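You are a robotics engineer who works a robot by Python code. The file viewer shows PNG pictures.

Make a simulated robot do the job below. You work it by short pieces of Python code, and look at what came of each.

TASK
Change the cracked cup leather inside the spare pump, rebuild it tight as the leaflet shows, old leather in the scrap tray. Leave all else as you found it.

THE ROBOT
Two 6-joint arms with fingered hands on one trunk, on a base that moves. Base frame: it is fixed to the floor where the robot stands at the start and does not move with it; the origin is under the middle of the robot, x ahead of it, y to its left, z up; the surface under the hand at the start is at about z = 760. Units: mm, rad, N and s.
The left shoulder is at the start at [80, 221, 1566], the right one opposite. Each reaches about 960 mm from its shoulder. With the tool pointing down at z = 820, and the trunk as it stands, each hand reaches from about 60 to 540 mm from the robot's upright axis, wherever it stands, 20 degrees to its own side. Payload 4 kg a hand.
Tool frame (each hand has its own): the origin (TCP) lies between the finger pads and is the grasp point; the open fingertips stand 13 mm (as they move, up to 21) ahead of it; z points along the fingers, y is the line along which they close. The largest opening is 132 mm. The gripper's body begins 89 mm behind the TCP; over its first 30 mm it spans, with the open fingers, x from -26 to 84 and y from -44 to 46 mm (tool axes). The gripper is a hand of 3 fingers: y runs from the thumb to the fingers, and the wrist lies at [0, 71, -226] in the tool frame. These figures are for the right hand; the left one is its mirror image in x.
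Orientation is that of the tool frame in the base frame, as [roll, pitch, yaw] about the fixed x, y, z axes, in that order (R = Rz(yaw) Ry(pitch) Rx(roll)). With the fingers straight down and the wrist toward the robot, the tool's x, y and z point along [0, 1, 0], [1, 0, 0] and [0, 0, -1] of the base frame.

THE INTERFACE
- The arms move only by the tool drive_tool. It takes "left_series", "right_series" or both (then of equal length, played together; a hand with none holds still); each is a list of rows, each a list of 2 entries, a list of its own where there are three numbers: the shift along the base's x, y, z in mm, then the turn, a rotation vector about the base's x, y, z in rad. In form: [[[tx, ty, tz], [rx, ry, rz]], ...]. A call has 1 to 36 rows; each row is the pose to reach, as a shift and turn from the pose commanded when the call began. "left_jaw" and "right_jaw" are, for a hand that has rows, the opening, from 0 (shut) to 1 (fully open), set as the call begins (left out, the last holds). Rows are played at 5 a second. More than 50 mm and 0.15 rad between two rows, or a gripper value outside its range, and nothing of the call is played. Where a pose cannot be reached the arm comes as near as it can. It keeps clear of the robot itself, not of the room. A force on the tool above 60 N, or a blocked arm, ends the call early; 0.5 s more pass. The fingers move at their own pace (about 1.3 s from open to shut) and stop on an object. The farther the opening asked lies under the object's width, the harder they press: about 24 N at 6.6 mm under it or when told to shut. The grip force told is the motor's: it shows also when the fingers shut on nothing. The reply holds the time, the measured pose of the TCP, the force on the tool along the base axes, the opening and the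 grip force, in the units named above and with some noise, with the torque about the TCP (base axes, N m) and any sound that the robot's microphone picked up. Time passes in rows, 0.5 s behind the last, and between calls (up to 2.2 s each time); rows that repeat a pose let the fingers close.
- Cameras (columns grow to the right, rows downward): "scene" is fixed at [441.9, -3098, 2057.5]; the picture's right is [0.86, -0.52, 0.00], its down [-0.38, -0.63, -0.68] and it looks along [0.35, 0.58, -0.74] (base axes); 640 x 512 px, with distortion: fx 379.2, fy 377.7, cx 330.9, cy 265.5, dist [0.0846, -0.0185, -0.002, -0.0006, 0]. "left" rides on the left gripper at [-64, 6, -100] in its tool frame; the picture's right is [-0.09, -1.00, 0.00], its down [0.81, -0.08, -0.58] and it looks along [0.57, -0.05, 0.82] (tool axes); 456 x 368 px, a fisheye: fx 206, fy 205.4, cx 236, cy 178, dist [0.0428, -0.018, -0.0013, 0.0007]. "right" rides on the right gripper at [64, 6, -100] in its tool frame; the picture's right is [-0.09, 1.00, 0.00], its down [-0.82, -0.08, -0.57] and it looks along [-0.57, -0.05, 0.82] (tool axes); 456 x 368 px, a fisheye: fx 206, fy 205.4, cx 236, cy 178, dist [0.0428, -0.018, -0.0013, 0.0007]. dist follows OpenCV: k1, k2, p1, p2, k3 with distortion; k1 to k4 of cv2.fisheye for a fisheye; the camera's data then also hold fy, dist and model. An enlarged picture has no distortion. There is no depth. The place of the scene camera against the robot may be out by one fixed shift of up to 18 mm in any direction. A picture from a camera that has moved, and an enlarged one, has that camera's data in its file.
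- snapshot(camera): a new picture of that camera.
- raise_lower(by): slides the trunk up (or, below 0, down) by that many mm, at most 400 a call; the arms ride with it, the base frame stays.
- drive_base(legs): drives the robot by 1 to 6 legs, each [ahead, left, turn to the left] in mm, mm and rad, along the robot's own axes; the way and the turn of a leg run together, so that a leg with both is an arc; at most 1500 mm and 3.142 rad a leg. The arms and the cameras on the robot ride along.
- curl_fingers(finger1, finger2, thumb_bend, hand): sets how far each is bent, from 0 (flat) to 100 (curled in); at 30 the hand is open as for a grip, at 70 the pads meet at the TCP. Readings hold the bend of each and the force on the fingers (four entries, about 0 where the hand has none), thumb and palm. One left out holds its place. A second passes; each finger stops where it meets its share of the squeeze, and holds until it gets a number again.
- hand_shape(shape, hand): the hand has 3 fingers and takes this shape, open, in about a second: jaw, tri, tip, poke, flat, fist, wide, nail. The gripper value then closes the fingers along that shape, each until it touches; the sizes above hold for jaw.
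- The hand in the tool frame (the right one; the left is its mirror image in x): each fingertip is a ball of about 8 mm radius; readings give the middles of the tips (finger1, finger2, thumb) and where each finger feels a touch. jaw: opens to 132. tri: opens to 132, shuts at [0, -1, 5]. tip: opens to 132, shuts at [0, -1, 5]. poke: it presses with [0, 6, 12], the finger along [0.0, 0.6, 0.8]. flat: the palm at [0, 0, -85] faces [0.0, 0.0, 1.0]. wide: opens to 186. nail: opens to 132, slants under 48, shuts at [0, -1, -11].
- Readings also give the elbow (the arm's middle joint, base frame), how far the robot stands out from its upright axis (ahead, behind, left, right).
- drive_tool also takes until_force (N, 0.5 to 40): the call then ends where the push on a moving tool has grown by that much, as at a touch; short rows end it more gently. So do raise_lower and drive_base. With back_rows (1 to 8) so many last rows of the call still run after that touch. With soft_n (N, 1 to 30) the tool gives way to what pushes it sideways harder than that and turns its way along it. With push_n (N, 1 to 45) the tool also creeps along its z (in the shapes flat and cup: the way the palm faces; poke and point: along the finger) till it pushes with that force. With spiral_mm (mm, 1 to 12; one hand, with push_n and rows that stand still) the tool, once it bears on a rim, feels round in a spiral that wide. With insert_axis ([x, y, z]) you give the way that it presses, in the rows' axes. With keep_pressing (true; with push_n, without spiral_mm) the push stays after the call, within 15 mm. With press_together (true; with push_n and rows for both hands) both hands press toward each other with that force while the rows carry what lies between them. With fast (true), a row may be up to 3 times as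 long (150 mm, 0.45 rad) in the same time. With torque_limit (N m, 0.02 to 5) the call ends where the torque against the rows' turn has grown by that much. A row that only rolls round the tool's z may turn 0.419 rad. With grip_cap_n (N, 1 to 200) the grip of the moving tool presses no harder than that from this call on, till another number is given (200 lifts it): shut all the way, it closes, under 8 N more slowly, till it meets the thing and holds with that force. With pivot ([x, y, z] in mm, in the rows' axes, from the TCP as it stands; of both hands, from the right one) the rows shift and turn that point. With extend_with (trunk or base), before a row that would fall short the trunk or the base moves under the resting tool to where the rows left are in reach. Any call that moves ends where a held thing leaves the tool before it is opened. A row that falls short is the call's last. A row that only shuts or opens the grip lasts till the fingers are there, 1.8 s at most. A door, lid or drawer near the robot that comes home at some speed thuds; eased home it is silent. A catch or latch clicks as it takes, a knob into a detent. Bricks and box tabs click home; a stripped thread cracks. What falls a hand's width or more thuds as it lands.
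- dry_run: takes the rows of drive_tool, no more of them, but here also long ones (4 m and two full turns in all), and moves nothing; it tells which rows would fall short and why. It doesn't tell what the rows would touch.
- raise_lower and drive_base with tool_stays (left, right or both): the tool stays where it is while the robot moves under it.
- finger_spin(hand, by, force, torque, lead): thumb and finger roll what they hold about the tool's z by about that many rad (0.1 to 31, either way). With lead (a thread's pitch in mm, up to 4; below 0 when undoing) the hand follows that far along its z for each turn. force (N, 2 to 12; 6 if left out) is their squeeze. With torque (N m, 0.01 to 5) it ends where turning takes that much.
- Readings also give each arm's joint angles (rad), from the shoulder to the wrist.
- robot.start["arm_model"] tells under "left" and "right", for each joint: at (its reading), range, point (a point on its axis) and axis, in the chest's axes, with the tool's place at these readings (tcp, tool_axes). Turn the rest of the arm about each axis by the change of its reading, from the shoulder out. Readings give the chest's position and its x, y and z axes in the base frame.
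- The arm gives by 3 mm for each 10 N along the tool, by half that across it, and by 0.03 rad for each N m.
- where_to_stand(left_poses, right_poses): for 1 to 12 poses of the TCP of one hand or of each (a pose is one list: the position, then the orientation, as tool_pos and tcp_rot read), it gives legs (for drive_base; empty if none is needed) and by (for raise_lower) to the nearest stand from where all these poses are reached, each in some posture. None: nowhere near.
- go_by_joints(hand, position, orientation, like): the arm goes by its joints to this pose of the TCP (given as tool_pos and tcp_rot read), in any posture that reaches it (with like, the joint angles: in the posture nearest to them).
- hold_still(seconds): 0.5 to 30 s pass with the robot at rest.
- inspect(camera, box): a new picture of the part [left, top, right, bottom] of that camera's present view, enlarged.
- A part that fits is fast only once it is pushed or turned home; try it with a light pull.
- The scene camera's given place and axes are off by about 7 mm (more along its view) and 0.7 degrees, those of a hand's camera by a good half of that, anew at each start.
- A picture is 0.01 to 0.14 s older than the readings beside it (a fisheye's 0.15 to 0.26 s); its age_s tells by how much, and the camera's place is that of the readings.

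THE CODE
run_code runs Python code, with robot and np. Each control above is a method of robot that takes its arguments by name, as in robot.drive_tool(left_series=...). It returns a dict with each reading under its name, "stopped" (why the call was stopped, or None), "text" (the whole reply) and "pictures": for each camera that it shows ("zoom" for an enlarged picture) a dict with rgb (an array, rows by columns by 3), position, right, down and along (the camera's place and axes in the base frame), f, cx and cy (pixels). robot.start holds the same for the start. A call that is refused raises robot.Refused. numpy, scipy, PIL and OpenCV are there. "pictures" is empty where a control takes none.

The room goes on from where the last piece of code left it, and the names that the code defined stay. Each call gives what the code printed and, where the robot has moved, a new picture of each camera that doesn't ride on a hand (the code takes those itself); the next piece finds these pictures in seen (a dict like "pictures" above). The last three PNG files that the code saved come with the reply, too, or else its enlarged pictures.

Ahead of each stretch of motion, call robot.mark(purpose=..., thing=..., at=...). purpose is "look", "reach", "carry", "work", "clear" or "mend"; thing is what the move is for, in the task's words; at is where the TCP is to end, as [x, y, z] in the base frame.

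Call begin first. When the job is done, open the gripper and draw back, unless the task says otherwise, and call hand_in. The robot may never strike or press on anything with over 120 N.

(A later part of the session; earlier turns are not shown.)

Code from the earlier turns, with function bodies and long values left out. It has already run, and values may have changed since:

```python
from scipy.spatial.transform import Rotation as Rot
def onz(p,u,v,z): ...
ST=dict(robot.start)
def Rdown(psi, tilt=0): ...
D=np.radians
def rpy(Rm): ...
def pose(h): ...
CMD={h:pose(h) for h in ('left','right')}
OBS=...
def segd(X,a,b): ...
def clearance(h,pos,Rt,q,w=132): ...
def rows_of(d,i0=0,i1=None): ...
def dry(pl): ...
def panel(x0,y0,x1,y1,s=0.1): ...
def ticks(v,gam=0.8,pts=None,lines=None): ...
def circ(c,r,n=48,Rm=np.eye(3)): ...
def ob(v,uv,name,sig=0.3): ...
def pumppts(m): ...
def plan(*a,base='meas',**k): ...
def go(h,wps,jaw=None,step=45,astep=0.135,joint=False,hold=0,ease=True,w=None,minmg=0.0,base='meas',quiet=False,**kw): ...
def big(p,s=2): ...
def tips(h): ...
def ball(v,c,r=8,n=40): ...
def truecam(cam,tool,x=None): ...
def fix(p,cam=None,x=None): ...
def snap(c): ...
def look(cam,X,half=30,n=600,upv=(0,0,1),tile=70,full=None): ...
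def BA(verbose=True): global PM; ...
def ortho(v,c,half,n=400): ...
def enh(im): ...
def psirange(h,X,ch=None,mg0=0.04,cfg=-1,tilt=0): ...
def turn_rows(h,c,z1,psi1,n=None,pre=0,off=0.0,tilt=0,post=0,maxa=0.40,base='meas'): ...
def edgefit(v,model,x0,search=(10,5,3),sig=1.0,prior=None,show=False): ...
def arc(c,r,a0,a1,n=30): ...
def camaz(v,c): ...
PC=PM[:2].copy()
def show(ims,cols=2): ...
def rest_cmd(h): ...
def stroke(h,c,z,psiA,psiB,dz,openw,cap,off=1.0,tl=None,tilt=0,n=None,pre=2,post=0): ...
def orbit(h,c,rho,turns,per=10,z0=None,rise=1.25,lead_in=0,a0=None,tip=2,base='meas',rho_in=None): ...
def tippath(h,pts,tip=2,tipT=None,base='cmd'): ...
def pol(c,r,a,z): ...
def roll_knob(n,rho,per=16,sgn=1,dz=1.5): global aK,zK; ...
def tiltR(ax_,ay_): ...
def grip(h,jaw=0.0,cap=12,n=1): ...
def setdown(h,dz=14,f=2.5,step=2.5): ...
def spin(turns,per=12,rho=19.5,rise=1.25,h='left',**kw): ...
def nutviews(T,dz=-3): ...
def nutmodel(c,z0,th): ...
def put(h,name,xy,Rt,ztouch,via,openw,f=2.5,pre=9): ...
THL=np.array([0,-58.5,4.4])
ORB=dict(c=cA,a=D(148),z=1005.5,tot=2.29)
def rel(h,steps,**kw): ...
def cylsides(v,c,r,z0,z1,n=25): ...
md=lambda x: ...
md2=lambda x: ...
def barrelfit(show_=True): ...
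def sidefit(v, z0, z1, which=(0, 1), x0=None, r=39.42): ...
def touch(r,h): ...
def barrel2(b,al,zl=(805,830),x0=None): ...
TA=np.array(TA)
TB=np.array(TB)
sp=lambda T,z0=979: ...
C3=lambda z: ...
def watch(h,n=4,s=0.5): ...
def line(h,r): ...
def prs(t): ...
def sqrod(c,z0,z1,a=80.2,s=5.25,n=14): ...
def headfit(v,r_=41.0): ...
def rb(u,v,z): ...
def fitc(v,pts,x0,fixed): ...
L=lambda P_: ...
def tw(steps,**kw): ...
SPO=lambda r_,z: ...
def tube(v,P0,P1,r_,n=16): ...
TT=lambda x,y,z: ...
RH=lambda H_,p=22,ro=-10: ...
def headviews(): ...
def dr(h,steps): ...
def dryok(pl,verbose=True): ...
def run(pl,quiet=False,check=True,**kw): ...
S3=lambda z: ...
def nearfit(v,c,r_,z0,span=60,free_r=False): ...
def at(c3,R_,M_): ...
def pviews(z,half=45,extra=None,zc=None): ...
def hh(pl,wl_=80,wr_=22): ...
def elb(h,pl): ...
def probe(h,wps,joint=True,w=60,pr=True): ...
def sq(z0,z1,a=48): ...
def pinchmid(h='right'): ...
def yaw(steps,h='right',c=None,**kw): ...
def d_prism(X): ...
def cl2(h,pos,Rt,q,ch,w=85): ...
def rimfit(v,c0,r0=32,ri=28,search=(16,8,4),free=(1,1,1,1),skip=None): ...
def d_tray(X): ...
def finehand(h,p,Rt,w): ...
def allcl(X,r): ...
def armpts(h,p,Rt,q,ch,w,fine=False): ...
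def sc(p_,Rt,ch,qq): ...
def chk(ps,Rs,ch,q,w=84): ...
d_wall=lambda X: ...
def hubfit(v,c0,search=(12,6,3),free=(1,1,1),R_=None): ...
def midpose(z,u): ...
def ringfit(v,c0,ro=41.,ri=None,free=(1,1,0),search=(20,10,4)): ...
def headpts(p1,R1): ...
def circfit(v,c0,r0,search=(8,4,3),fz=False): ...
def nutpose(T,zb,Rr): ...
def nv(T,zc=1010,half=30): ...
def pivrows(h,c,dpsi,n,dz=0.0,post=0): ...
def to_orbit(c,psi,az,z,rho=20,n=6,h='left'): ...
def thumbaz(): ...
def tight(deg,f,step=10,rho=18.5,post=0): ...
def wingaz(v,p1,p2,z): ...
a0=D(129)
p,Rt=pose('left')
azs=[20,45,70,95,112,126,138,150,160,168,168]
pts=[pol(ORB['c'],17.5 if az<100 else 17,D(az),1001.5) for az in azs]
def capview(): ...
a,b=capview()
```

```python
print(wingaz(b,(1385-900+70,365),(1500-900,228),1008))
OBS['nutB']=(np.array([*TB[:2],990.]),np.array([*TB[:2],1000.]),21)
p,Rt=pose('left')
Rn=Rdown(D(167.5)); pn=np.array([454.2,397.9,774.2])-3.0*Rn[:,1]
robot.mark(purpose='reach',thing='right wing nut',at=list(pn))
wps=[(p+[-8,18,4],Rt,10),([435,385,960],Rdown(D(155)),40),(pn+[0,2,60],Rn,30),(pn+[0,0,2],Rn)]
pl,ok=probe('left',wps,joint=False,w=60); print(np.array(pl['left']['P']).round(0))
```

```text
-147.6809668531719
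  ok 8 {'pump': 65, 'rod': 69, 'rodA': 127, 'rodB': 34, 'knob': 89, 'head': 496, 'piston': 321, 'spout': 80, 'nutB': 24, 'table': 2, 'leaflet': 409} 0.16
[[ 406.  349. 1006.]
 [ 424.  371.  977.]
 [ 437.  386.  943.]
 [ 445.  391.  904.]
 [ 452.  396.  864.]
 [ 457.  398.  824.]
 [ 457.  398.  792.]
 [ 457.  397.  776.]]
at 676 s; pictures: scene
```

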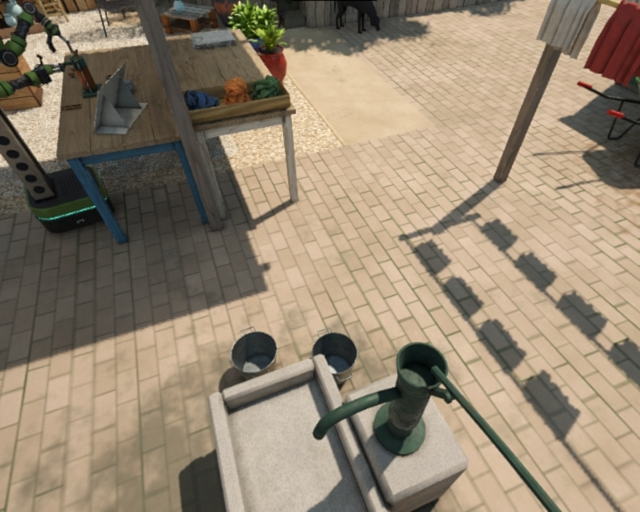

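```python
L=pl['left']; L['P']=L['P'][:-2]+[pn+[0,0,22],pn+[0,0,8],pn+[0,0,2],pn,pn]; L['R']=L['R'][:-2]+[Rn]*5
r=run(pl,left_jaw=38/132)
b=look('left',np.array([454.2,397.9,772.]),half=40,n=700,upv=-pose('left')[1][:,0])
show([ticks(b,pts=[[454.2,397.9,772]],lines=[ball(b,t) for t in tips('left')])],1); print(tips('left'))
```

```text
left t 678.2 pos [458.8 395.1 774.3] rpy [ 179.9   -0.1 -103.1] F [0.7, 0.3, 2.5] T [0.0, -0.06, 0.02] w 38.1 gf 0.1 ff [0.0, 0.1, 0.0, 0.0, 2.3, 0.0] | stopped: None
   ["left joints allow a turn about the tool's z of: [1.571, -0.524]", 'stops so far: 2, the hardest at 91 N']
[[435.59 412.8  769.44]
 [430.21 389.62 769.49]
 [486.09 388.45 770.43]]
at 678 s; pictures: scene, s215.png
```

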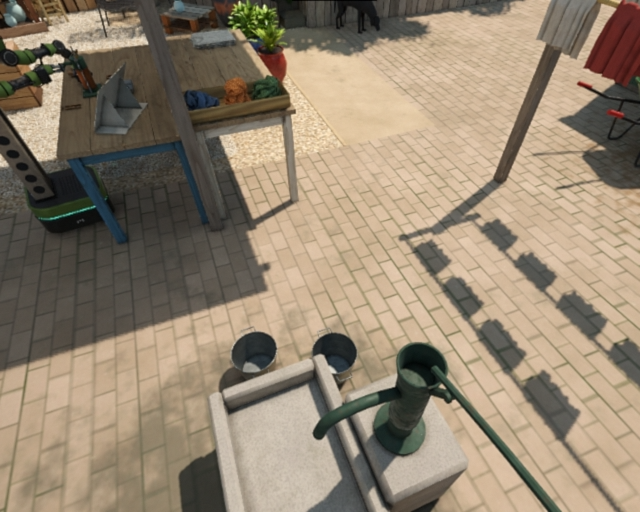

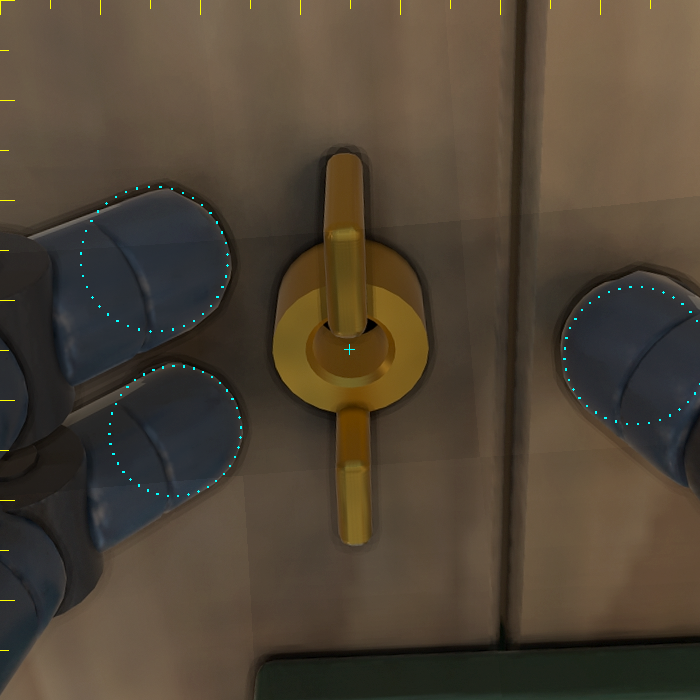

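```python
r=rel('left',[[-0.3,0.8,1.0],[-0.3,0.8,1.0]],left_jaw=0.0,grip_cap_n=10); print(ST['left_fingertips'])
b=look('left',np.array([454.2,397.9,772.]),half=40,n=700,upv=-pose('left')[1][:,0])
show([ticks(b,pts=[[454.2,397.9,772]],lines=[ball(b,t) for t in tips('left')])],1)
```

```text
left t 679.2 pos [458.5 395.6 774.5] rpy [ 179.9   -0.1 -103.1] F [-1.6, -1.3, 4.2] T [0.01, 0.04, -0.04] w 16.8 gf 0.0 ff [1.2, 1.5, 0.0, 0.0, 1.5, 0.2] | stopped: None
   ["left joints allow a turn about the tool's z of: [1.571, -0.524]", 'stops so far: 2, the hardest at 91 N']
[[-11.7, 18.0, 6.0], [12.6, 18.1, 5.1], [0.0, -18.2, 3.6]]
at 679 s; pictures: scene, s216.png
```

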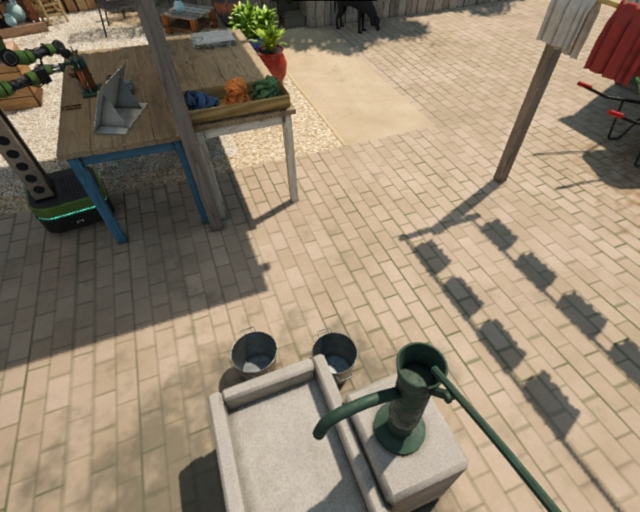

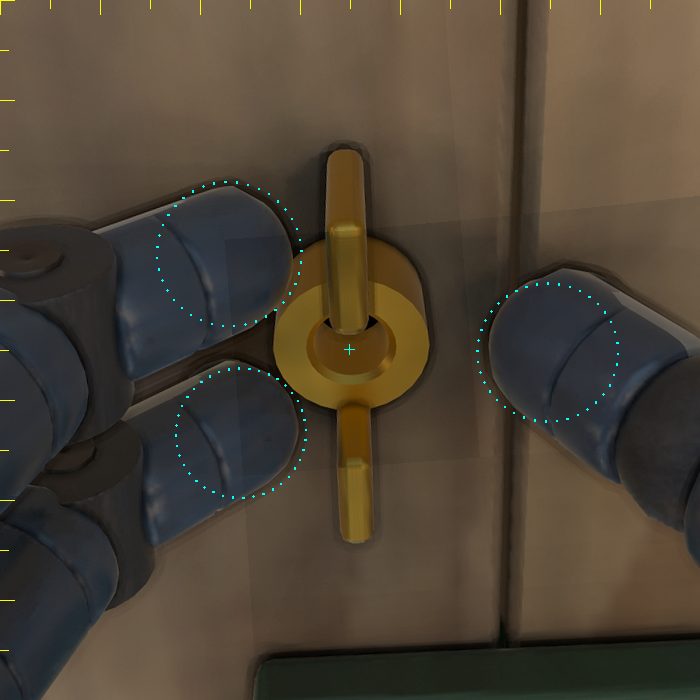

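```python
r=rel('left',[[-0.5,0.3,1.2]]*3,left_jaw=0.0,grip_cap_n=10); print(ST['left_fingertips'])
b=look('left',np.array([454.2,397.9,772.]),half=40,n=700,upv=-pose('left')[1][:,0])
show([ticks(b,pts=[[454.2,397.9,772]],lines=[ball(b,t) for t in tips('left')])],1)
```

```text
left t 680.1 pos [456.6 397.2 775.4] rpy [ 179.7   -0.1 -103.1] F [0.1, 0.6, -0.3] T [-0.02, -0.02, -0.03] w 9.7 gf 9.6 ff [5.1, 4.9, 0.0, 0.1, 9.3, 0.0] | stopped: None
   ["left joints allow a turn about the tool's z of: [1.571, -0.524]", 'stops so far: 2, the hardest at 91 N']
   ['left_mean force: [0.16, -0.13, 0.65]']
[[-12.2, 12.8, 5.1], [12.0, 13.4, 5.4], [0.0, -12.7, 2.9]]
at 680 s; pictures: scene, s217.png
```

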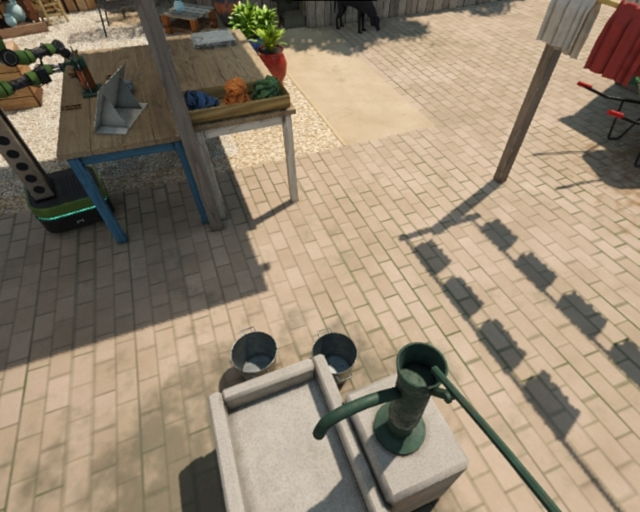

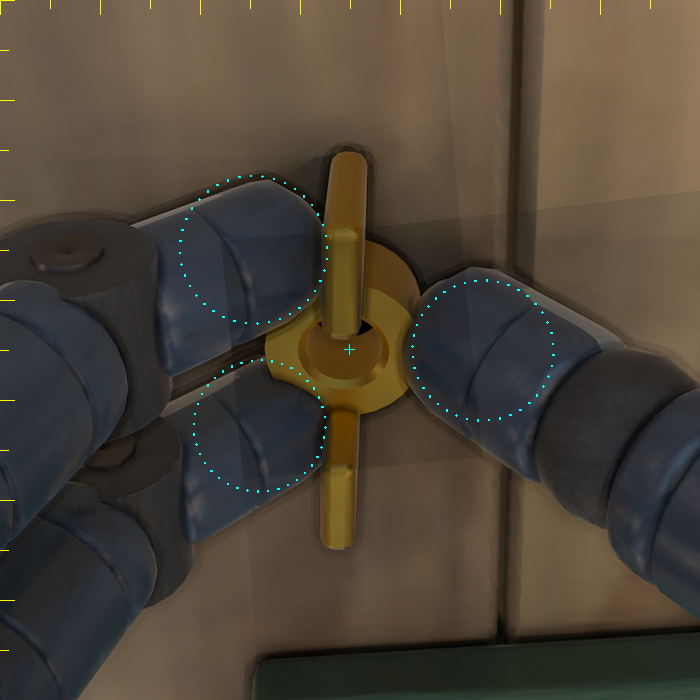

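```python
p,Rt=pose('left'); Xn=onz(fix(b),343,349,772); NUT=Rt.T@(Xn-p); print(Xn,NUT)
RA=Rdown(D(156))
ph=nutpose(TA+[0.4,0.3,0],1013,RA); print(ph)
robot.mark(purpose='carry',thing='right wing nut',at=list(nutpose(TA,991.5,RA)))
wps=[(p+[0,0,45],Rt,30),([405,350,1020],Rdown(D(162)),70),([385,235,1034],Rdown(D(158)),45),([410,178,1034],RA,30),(ph,RA)]
pl,ok=probe('left',wps,joint=False,w=10)
print(np.array(pl['left']['P']).round(0))
```

```text
[453.49 398.16 772.  ] [-0.24  3.23  3.41]
[ 460.19  175.44 1028.41]
  ok 12 {'pump': 43, 'rod': 27, 'rodA': 7, 'rodB': 39, 'knob': 102, 'head': 418, 'piston': 277, 'spout': 59, 'nutB': 29, 'table': 25, 'leaflet': 316} 0.07
[[ 457.  397.  799.]
 [ 451.  392.  842.]
 [ 440.  382.  883.]
 [ 430.  373.  924.]
 [ 419.  363.  965.]
 [ 408.  345. 1002.]
 [ 398.  309. 1024.]
 [ 391.  267. 1030.]
 [ 391.  224. 1034.]
 [ 411.  186. 1034.]
 [ 443.  176. 1030.]
 [ 460.  175. 1028.]]
at 680 s; pictures: scene
```

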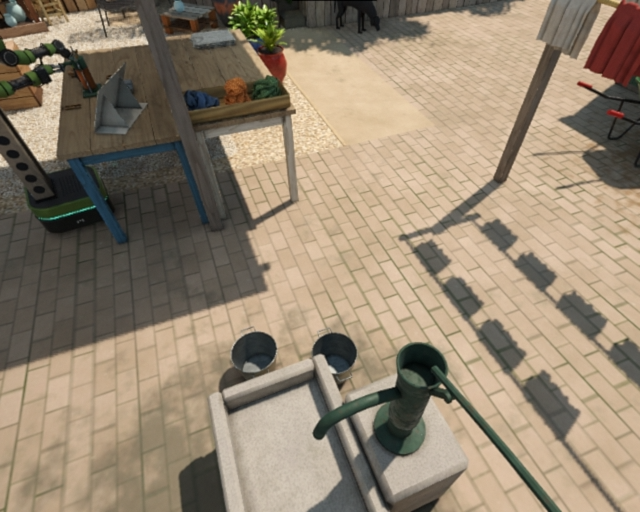

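```python
r=go('left',wps,hold=3)
a,b=nv(TA)
```

```text
left rows 15 min margin 0.07@8 max dq 0.16 q [-0.04  0.02  0.    2.3   0.24 -1.66  2.87] {'pump': 43, 'rod': 27, 'rodA': 7, 'rodB': 39, 'spout': 59, 'nutB': 29, 'table': 25}
left t 683.7 pos [ 460.6  173.6 1027.4] rpy [-179.7    0.2 -113.6] F [0.8, 0.1, 0.4] T [0.01, -0.02, 0.02] w 8.8 gf 9.9 ff [5.6, 5.0, 0.0, 0.0, 8.8, 0.1] | stopped: None
   ["left joints allow a turn about the tool's z of: [0.873, 0.0]", 'stops so far: 2, the hardest at 91 N']
nut top [ 457.75  175.11 1023.97]
at 684 s; pictures: scene, s218.png
```

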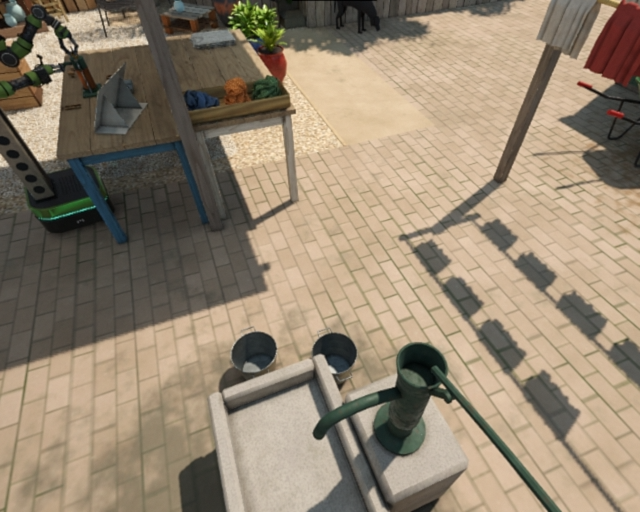

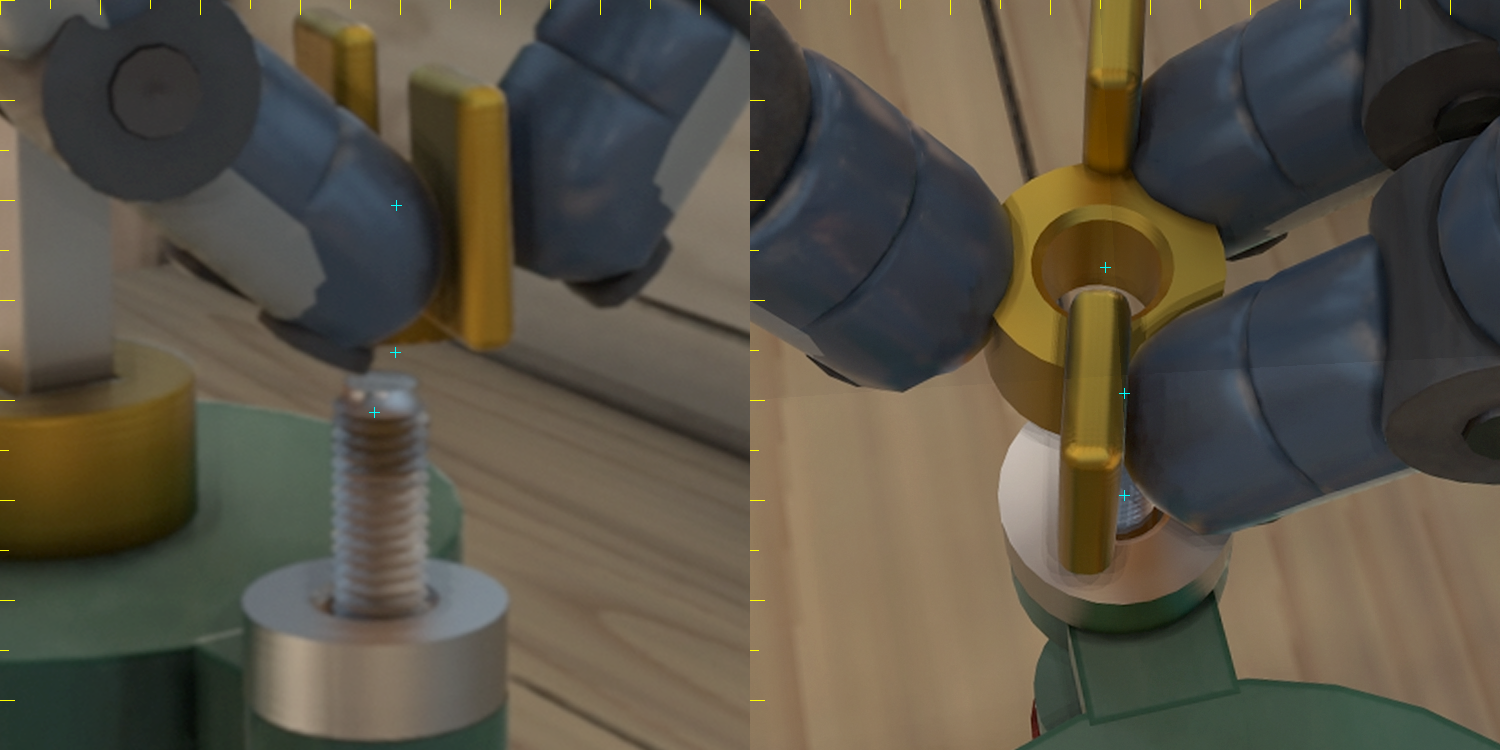

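```python
f=fix(b); n_=onz(f,353,266,1024); s_=onz(f,362,499,987); print(n_,s_)
d=np.clip((s_-n_)[:2],-2.5,2.5); print(d)
r=rel('left',[[d[0],d[1],-0.3],[d[0],d[1],-0.8]]+[[d[0],d[1],-0.8-3.0*(i+1)] for i in range(8)],until_force=2.5)
a,b=nv(TA,1000)
```

```text
[ 457.9   174.92 1024.  ] [458.15 176.54 987.  ]
[0.25 1.62]
left t 686.5 pos [ 459.8  176.2 1006.5] rpy [-179.9    0.2 -113.6] F [-0.7, -1.9, -0.8] T [-0.01, -0.02, -0.02] w 8.9 gf 9.9 ff [6.4, 7.9, 0.0, 0.0, 8.8, 0.0] | stopped: stopped in row 10 (left hand): the force on the tool changed by as much as was asked; the commanded pose now lies on the row's line, as far along as the tool got
   ["left joints allow a turn about the tool's z of: [0.873, -0.175]", 'stops so far: 2, the hardest at 91 N', "stopped in row 10 (left hand): the force on the tool changed by as much as was asked; the commanded pose now lies on the row's line, as far along as the tool got"]
nut top [ 456.95  177.71 1003.08]
at 686 s; pictures: scene, s219.png
```

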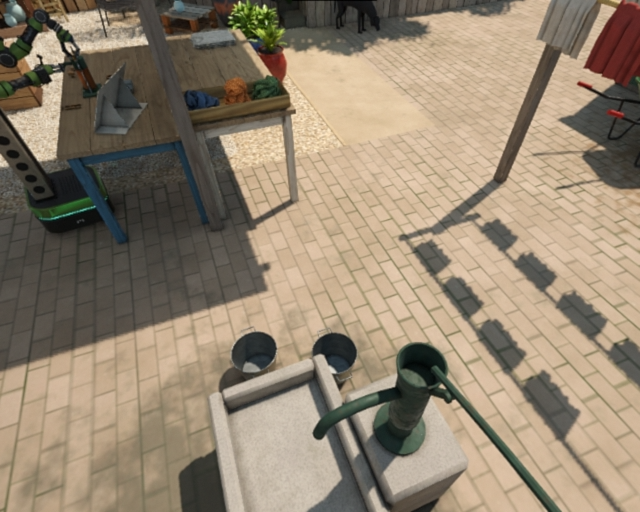

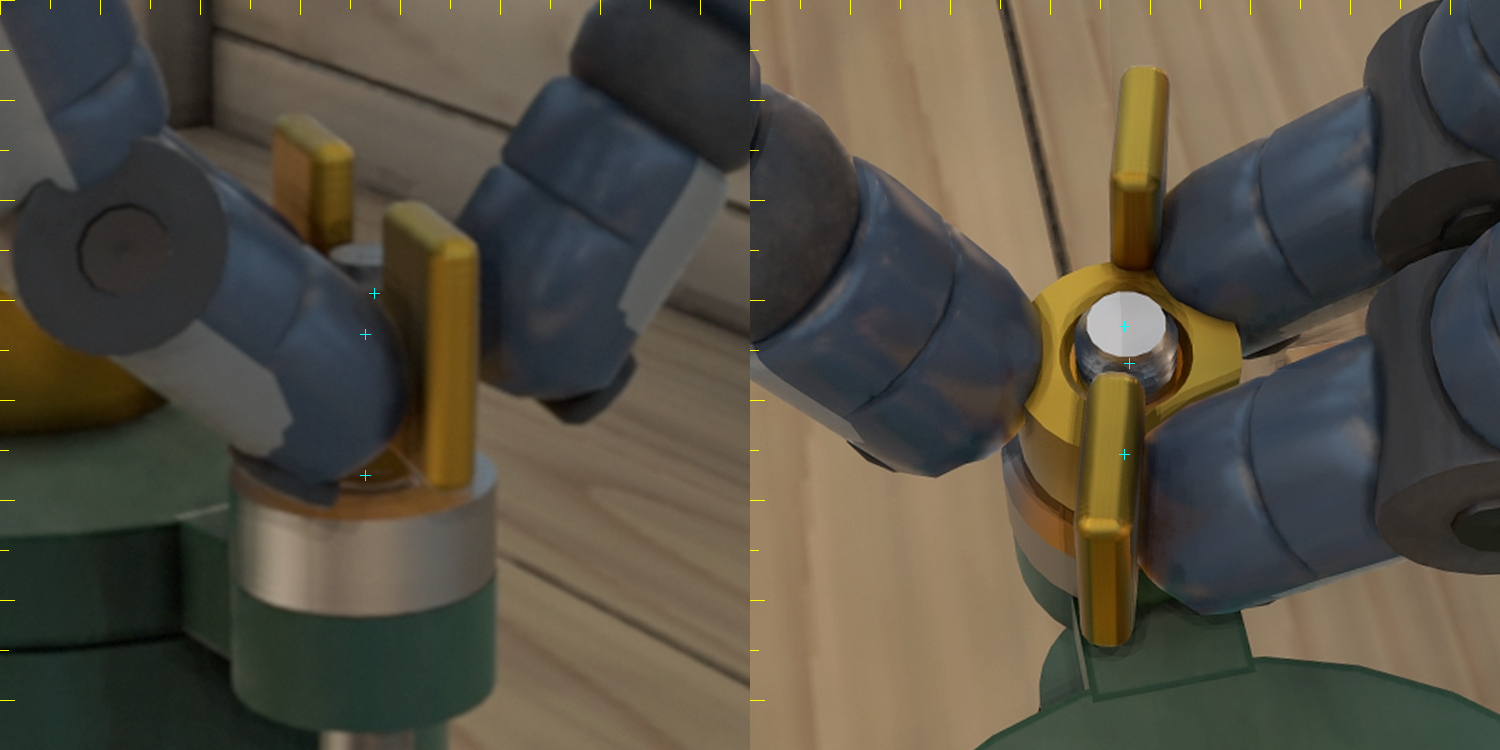

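```python
p,Rt=pose('left'); cA=p+Rt@(NUT+[0.4,-0.3,0]); print(cA)
robot.mark(purpose='work',thing='right wing nut',at=list(p))
pl=pivrows('left',cA,D(-43),6,post=0)
r=run(pl,push_n=3,torque_limit=0.35)
assert not r['stopped']
p,Rt=pose('left'); print(p+Rt@NUT)
a,b=nv(TA,1000)
```

```text
[ 457.06  177.23 1003.08]
left t 688.2 pos [ 458.5  174.3 1006.3] rpy [-179.6    0.4 -156.5] F [-1.7, -2.6, 2.5] T [-0.02, 0.03, 0.02] w 8.9 gf 10.1 ff [6.4, 7.8, 0.1, 0.1, 10.4, 0.1] | stopped: None
   ["left joints allow a turn about the tool's z of: [0.175, -0.873]", 'stops so far: 2, the hardest at 91 N']
[ 457.46  177.34 1002.86]
nut top [ 457.46  177.34 1002.86]
at 688 s; pictures: scene, s220.png
```

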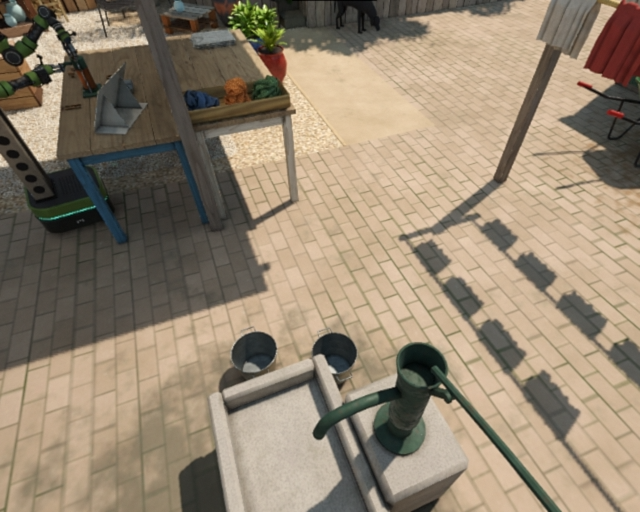

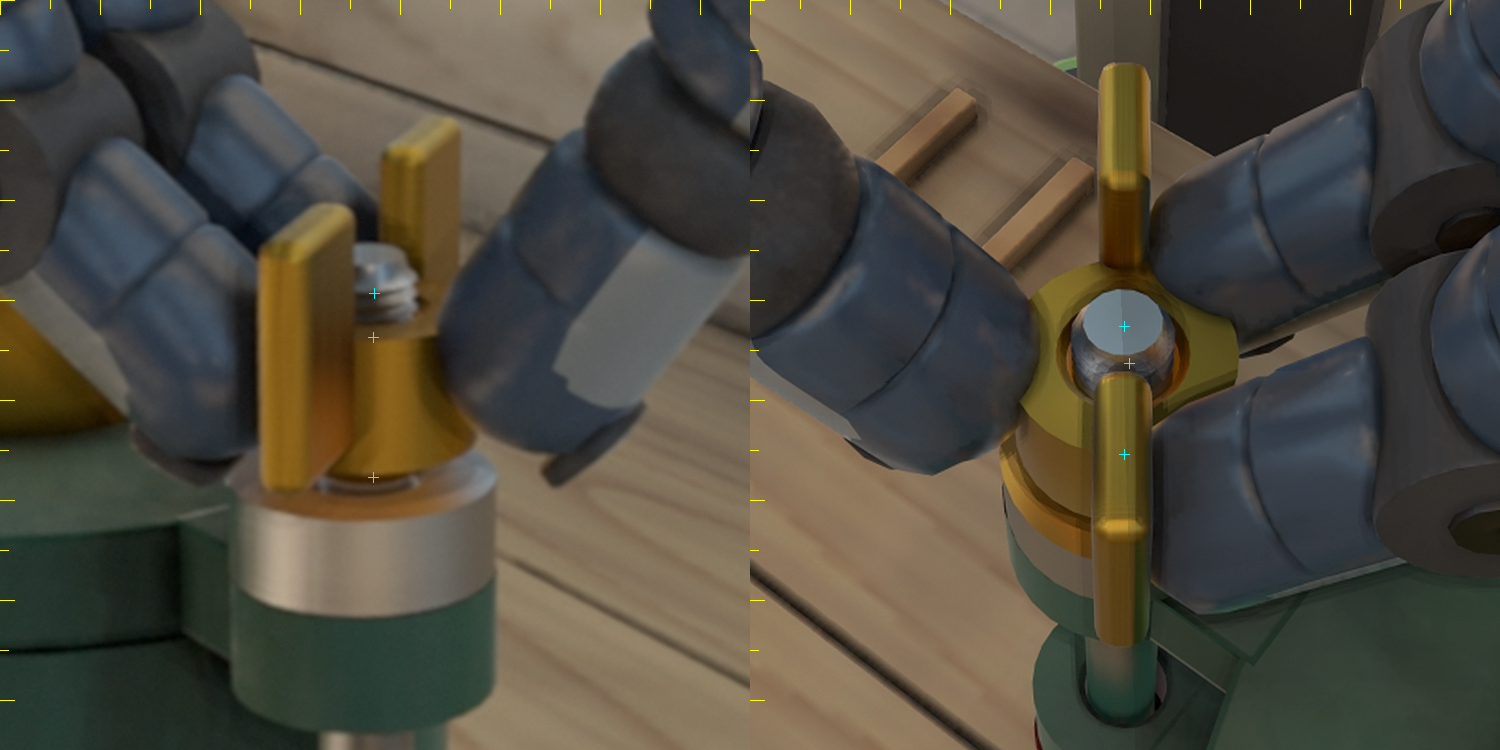

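```python
ORB.update(c=np.array([457.6,177.0,1007.]),a=D(288),z=1005.5,tot=0.0)
pl=to_orbit(ORB['c'],138,288,1005.5); L=pl['left']
PP=[L['p0']]+L['P']; RR=[L['R0']]+L['R']
for t in np.arange(0,1.7,0.15):
    u=np.clip((t-0.33)/0.2,0,6); i=min(int(u),5); s=u-i
    p_=PP[i]*(1-s)+PP[i+1]*s; R_=Rot.from_rotvec(Rot.from_matrix(RR[i+1]@RR[i].T).as_rotvec()*s).as_matrix()@RR[i]
    X,rr=finehand('left',p_,R_,min(100,9+t*100))
    print('%.2f'%t,'rod %.1f'%(segd(X,C3(760),C3(1045))-rr-7.5).min(),'bush %.1f'%np.min(np.hypot(np.maximum(np.hypot(*(X[:,:2]-PC).T)-14.9,0),np.maximum(X[:,2]-994,0))-rr),'nutB %.1f'%(segd(X,*OBS['nutB'][:2])-rr-21).min())
```

```text
0.00 rod 3.1 bush 18.9 nutB 56.9
0.15 rod 0.4 bush 14.1 nutB 53.7
0.30 rod -1.6 bush 8.4 nutB 50.7
0.45 rod -2.7 bush 3.7 nutB 47.0
0.60 rod -0.2 bush 1.4 nutB 43.4
0.75 rod 6.6 bush 5.1 nutB 41.0
0.90 rod 19.0 bush 18.1 nutB 42.7
1.05 rod 30.6 bush 30.6 nutB 50.1
1.20 rod 39.0 bush 42.5 nutB 58.7
1.35 rod 39.8 bush 52.8 nutB 67.0
1.50 rod 41.1 bush 53.6 nutB 71.7
1.65 rod 41.4 bush 52.9 nutB 72.6
at 688 s; pictures: none, as the robot has not moved
```

```python
p,Rt=pose('left')
pl=pivrows('left',p+Rt@NUT,D(24.5),3,dz=1.5)
r=run(pl,left_jaw=33/132,grip_cap_n=200)
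assert not r['stopped']
pl=to_orbit(ORB['c'],138,296,1005.5); ORB['a']=D(296)
L=pl['left']
# start from the present thumb place: the hand follows the opening thumb
p0,R0_=pose('left'); p1=L['P'][-1]; L['P']=[p0+(p1-p0)*u for u in (0.15,0.45,0.75,0.95,1.0)]; L['R']=[L['R'][-1]]*5
r=run(pl,left_jaw=0.76); print(thumbaz(),tips('left')[2])
a,b=nutviews(TA)
```

```text
left t 690.1 pos [ 459.9  176.6 1005.8] rpy [-179.8   -0.1 -132.6] F [0.2, 0.0, 0.4] T [-0.01, -0.02, 0.0] w 33.5 gf 0.1 ff [0.1, 0.1, 0.0, 0.1, 0.1, 0.1] | stopped: None
   ["left joints allow a turn about the tool's z of: [0.524, -0.349]", 'stops so far: 2, the hardest at 91 N']
left t 691.4 pos [ 424.2  197.6 1009. ] rpy [-180.     0.2 -131.8] F [0.1, -0.2, 0.1] T [0.0, -0.02, 0.05] w 100.1 gf 0.1 ff [0.0, 0.1, 0.0, 0.1, 0.1, 0.0] | stopped: None
   ["left joints allow a turn about the tool's z of: [0.524, -0.524]", 'stops so far: 2, the hardest at 91 N']
(np.float64(-56.97632562366774), np.float64(22.041014018390186)) [ 469.61  158.52 1005.34]
at 691 s; pictures: scene, s221.png
```

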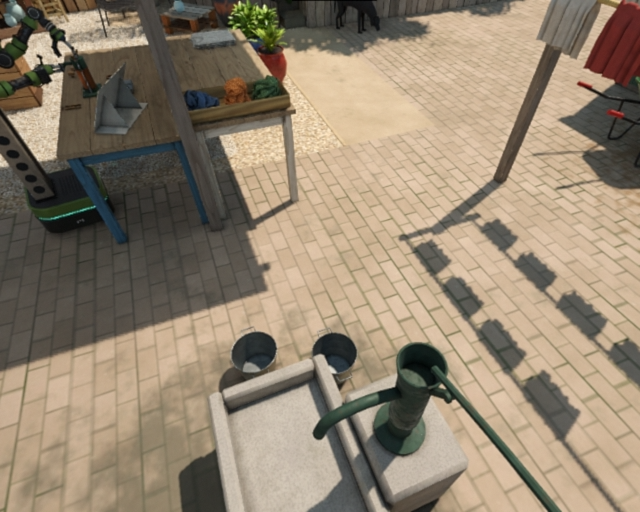

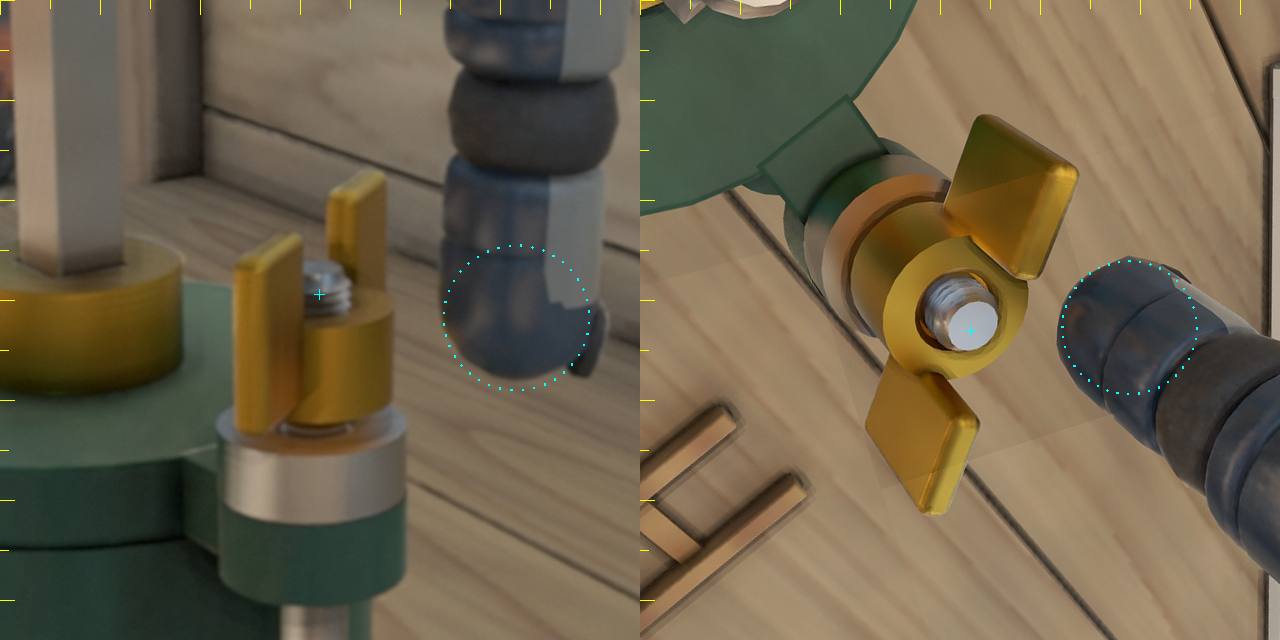

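```python
r=spin(-3.0,rho=18,rise=1.0)
a,b=nutviews(TA)
```

```text
left t 699.2 pos [ 422.8  201.  1006.7] rpy [ 179.9    0.1 -131.6] F [1.9, 0.9, -0.4] T [0.04, 0.03, 0.14] w 100.0 gf 0.0 ff [0.0, 0.1, 0.0, 0.0, 1.8, 0.0] | stopped: None
   ["left joints allow a turn about the tool's z of: [0.524, -0.524]", 'stops so far: 2, the hardest at 91 N']
thumb [ 470.38  159.11 1003.3 ] rho 22.0 az -54 (cmd -64) turns -3.00
at 700 s; pictures: scene, s222.png
```

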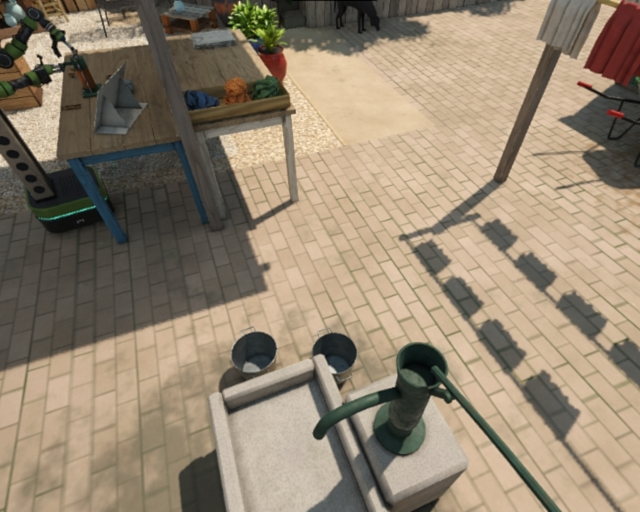

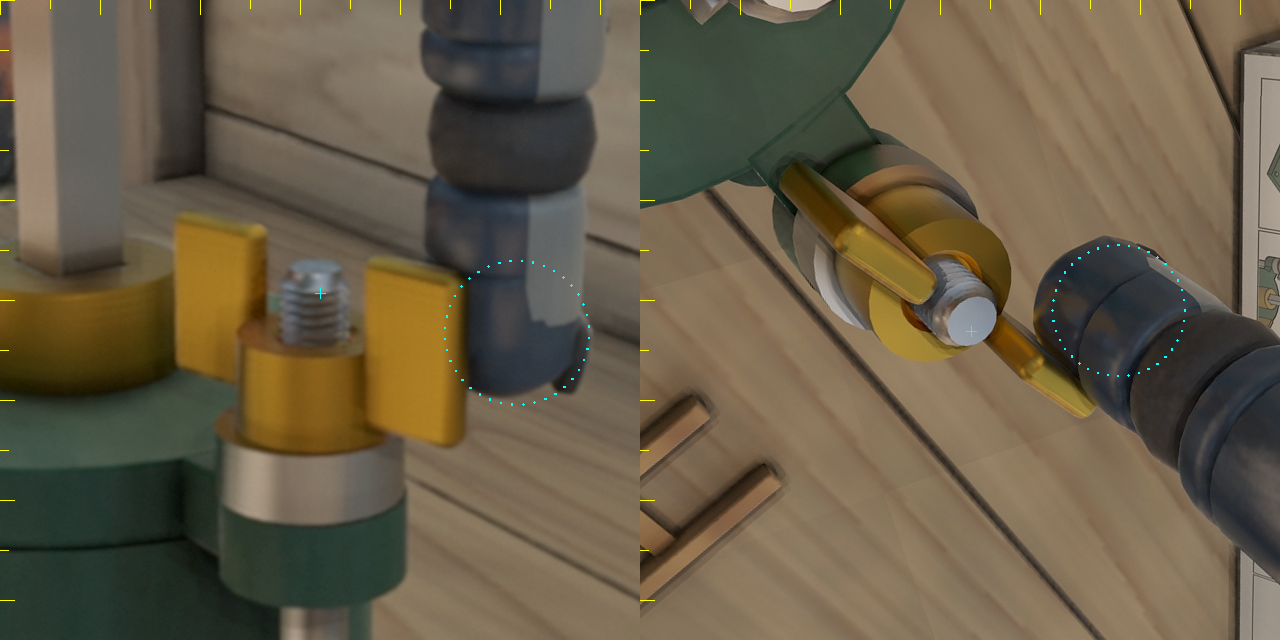

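```python
r=spin(-1.7,per=14,rho=17.5,rise=0.6,until_force=8)
F=np.array(ST['left_contact_force']); d=(tips('left')[2]-ORB['c'])[:2]; print('Mz %.3f'%((d[0]*F[1]-d[1]*F[0])/1000))
a,b=nutviews(TA)
```

```text
left t 706.1 pos [ 400.9  204.4 1007.4] rpy [-179.7    0.3 -131.6] F [6.3, -5.1, 0.6] T [0.0, -0.01, 0.01] w 100.6 gf 0.1 ff [0.1, 0.1, 0.1, 0.0, 6.8, 0.0] | stopped: stopped in row 19 (left hand): the force on the tool changed by as much as was asked; the commanded pose now lies on the row's line, as far along as the tool got
   ["left joints allow a turn about the tool's z of: [0.524, -0.524]", 'stops so far: 2, the hardest at 91 N', "stopped in row 19 (left hand): the force on the tool changed by as much as was asked; the commanded pose now lies on the row's line, as far along as the tool got"]
thumb [ 445.75  163.92 1003.87] rho 17.6 az -132 (cmd -64) turns -3.00
Mz 0.143
at 706 s; pictures: scene, s223.png
```

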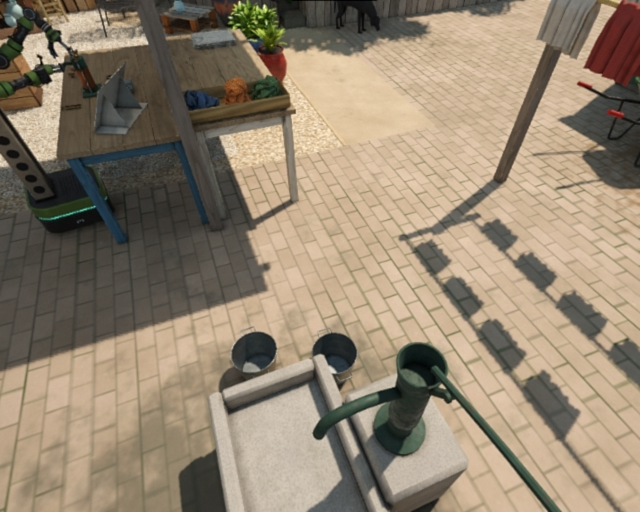

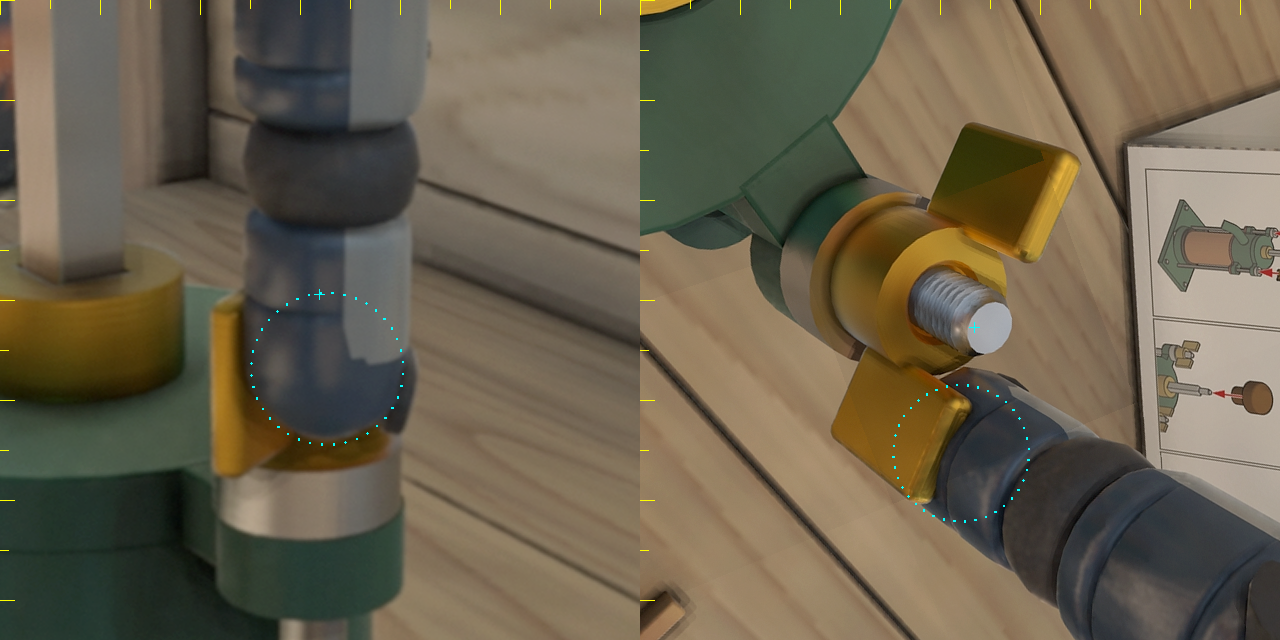

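```python
print(wingaz(b,(287,495),(432,160),1008))
r=tight(-100,8,rho=17)
a=look('right',C3(975),half=90,n=900); b=look('left',ORB['c']+[0,0,-3],half=36,n=900,upv=-pose('left')[1][:,0])
show([ticks(a,gam=0.65,pts=[TA,TB,[TA[0],TA[1],987]]),ticks(b,pts=[TB,TA])])
```

```text
-160.11096671867952
left t 708.0 pos [ 393.2  212.5 1007.1] rpy [-179.5    0.  -132.8] F [3.0, -9.2, -0.6] T [0.01, -0.02, -0.24] w 98.3 gf 0.1 ff [0.0, 0.0, 0.0, 0.1, 7.7, 0.0] | stopped: stopped in row 7 (left hand): the force on the tool changed by as much as was asked; the commanded pose now lies on the row's line, as far along as the tool got
   ["left joints allow a turn about the tool's z of: [0.349, -0.524]", 'stops so far: 2, the hardest at 91 N', "stopped in row 7 (left hand): the force on the tool changed by as much as was asked; the commanded pose now lies on the row's line, as far along as the tool got"]
az -132 -> -175 rho 23.6 Mz 0.223 []
at 708 s; pictures: scene, s224.png
```

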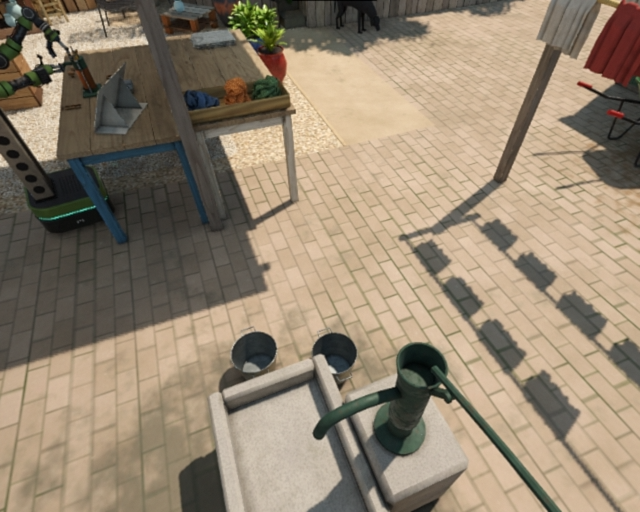

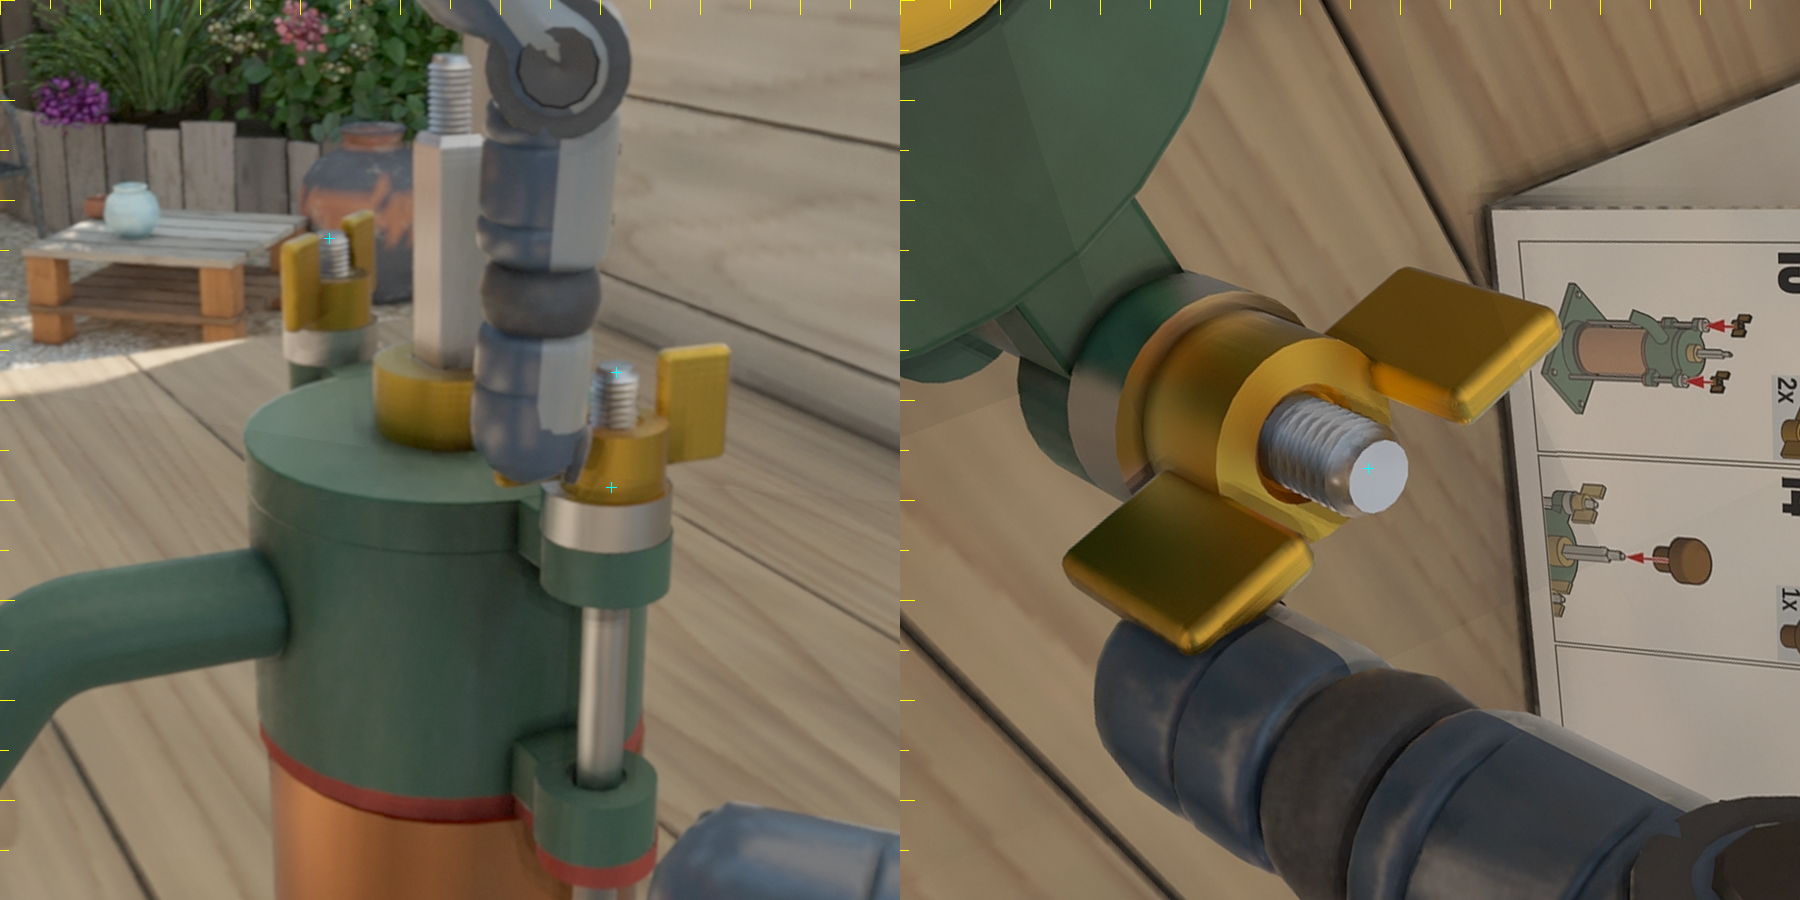

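```python
print(wingaz(b,(290,645),(655,325),1008),ST['left_fingertips'][2])
def tight2(deg,f,rho=17,step=8,post=0):
    az,r0=thumbaz(); p,Rt=pose('left'); CMD['left']=(p,Rt); tT=np.array(ST['left_fingertips'][2]); t=p+Rt@tT
    n=int(np.ceil(abs(deg)/step)); pts=[pol(ORB['c'],rho+(r0-rho)*max(0,1-(i+1)/3),D(az+deg*(i+1)/n),t[2]) for i in range(n)]; pts+=[pts[-1]]*post
    r=run(tippath('left',pts,tipT=tT),until_force=f)
    F=np.array(ST['left_contact_force']); t=tips('left')[2]; d=(t-ORB['c'])[:2]
    print('az %.0f -> %.0f rho %.1f'%(az,*thumbaz()),'Mz %.3f'%((d[0]*F[1]-d[1]*F[0])/1000),[l for l in r['text'].split('\n') if 'heard' in l or 'sound' in l]); return r
r=tight2(-56,14,rho=18)
a=look('right',C3(975),half=90,n=900); b=look('left',ORB['c']+[0,0,-3],half=36,n=900,upv=-pose('left')[1][:,0])
show([ticks(a,gam=0.65,pts=[TA,TB,[TA[0],TA[1],987]]),ticks(b,pts=[TB,TA])])
```

```text
162.99980619941098 [-0.2, -55.5, 3.9]
left t 709.9 pos [ 397.3  221.9 1006.4] rpy [-179.9   -0.2 -134.5] F [-2.2, -4.1, 0.8] T [-0.06, -0.06, -0.27] w 98.7 gf 0.1 ff [0.1, 0.0, 0.1, 0.0, 4.6, 0.1] | stopped: stopped in row 7 (left hand): the force on the tool changed by as much as was asked; the commanded pose now lies on the row's line, as far along as the tool got
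   ["left joints allow a turn about the tool's z of: [0.349, -0.524]", 'stops so far: 2, the hardest at 91 N', "stopped in row 7 (left hand): the force on the tool changed by as much as was asked; the commanded pose now lies on the row's line, as far along as the tool got"]
az -175 -> 167 rho 19.7 Mz 0.089 []
at 710 s; pictures: scene, s225.png
```

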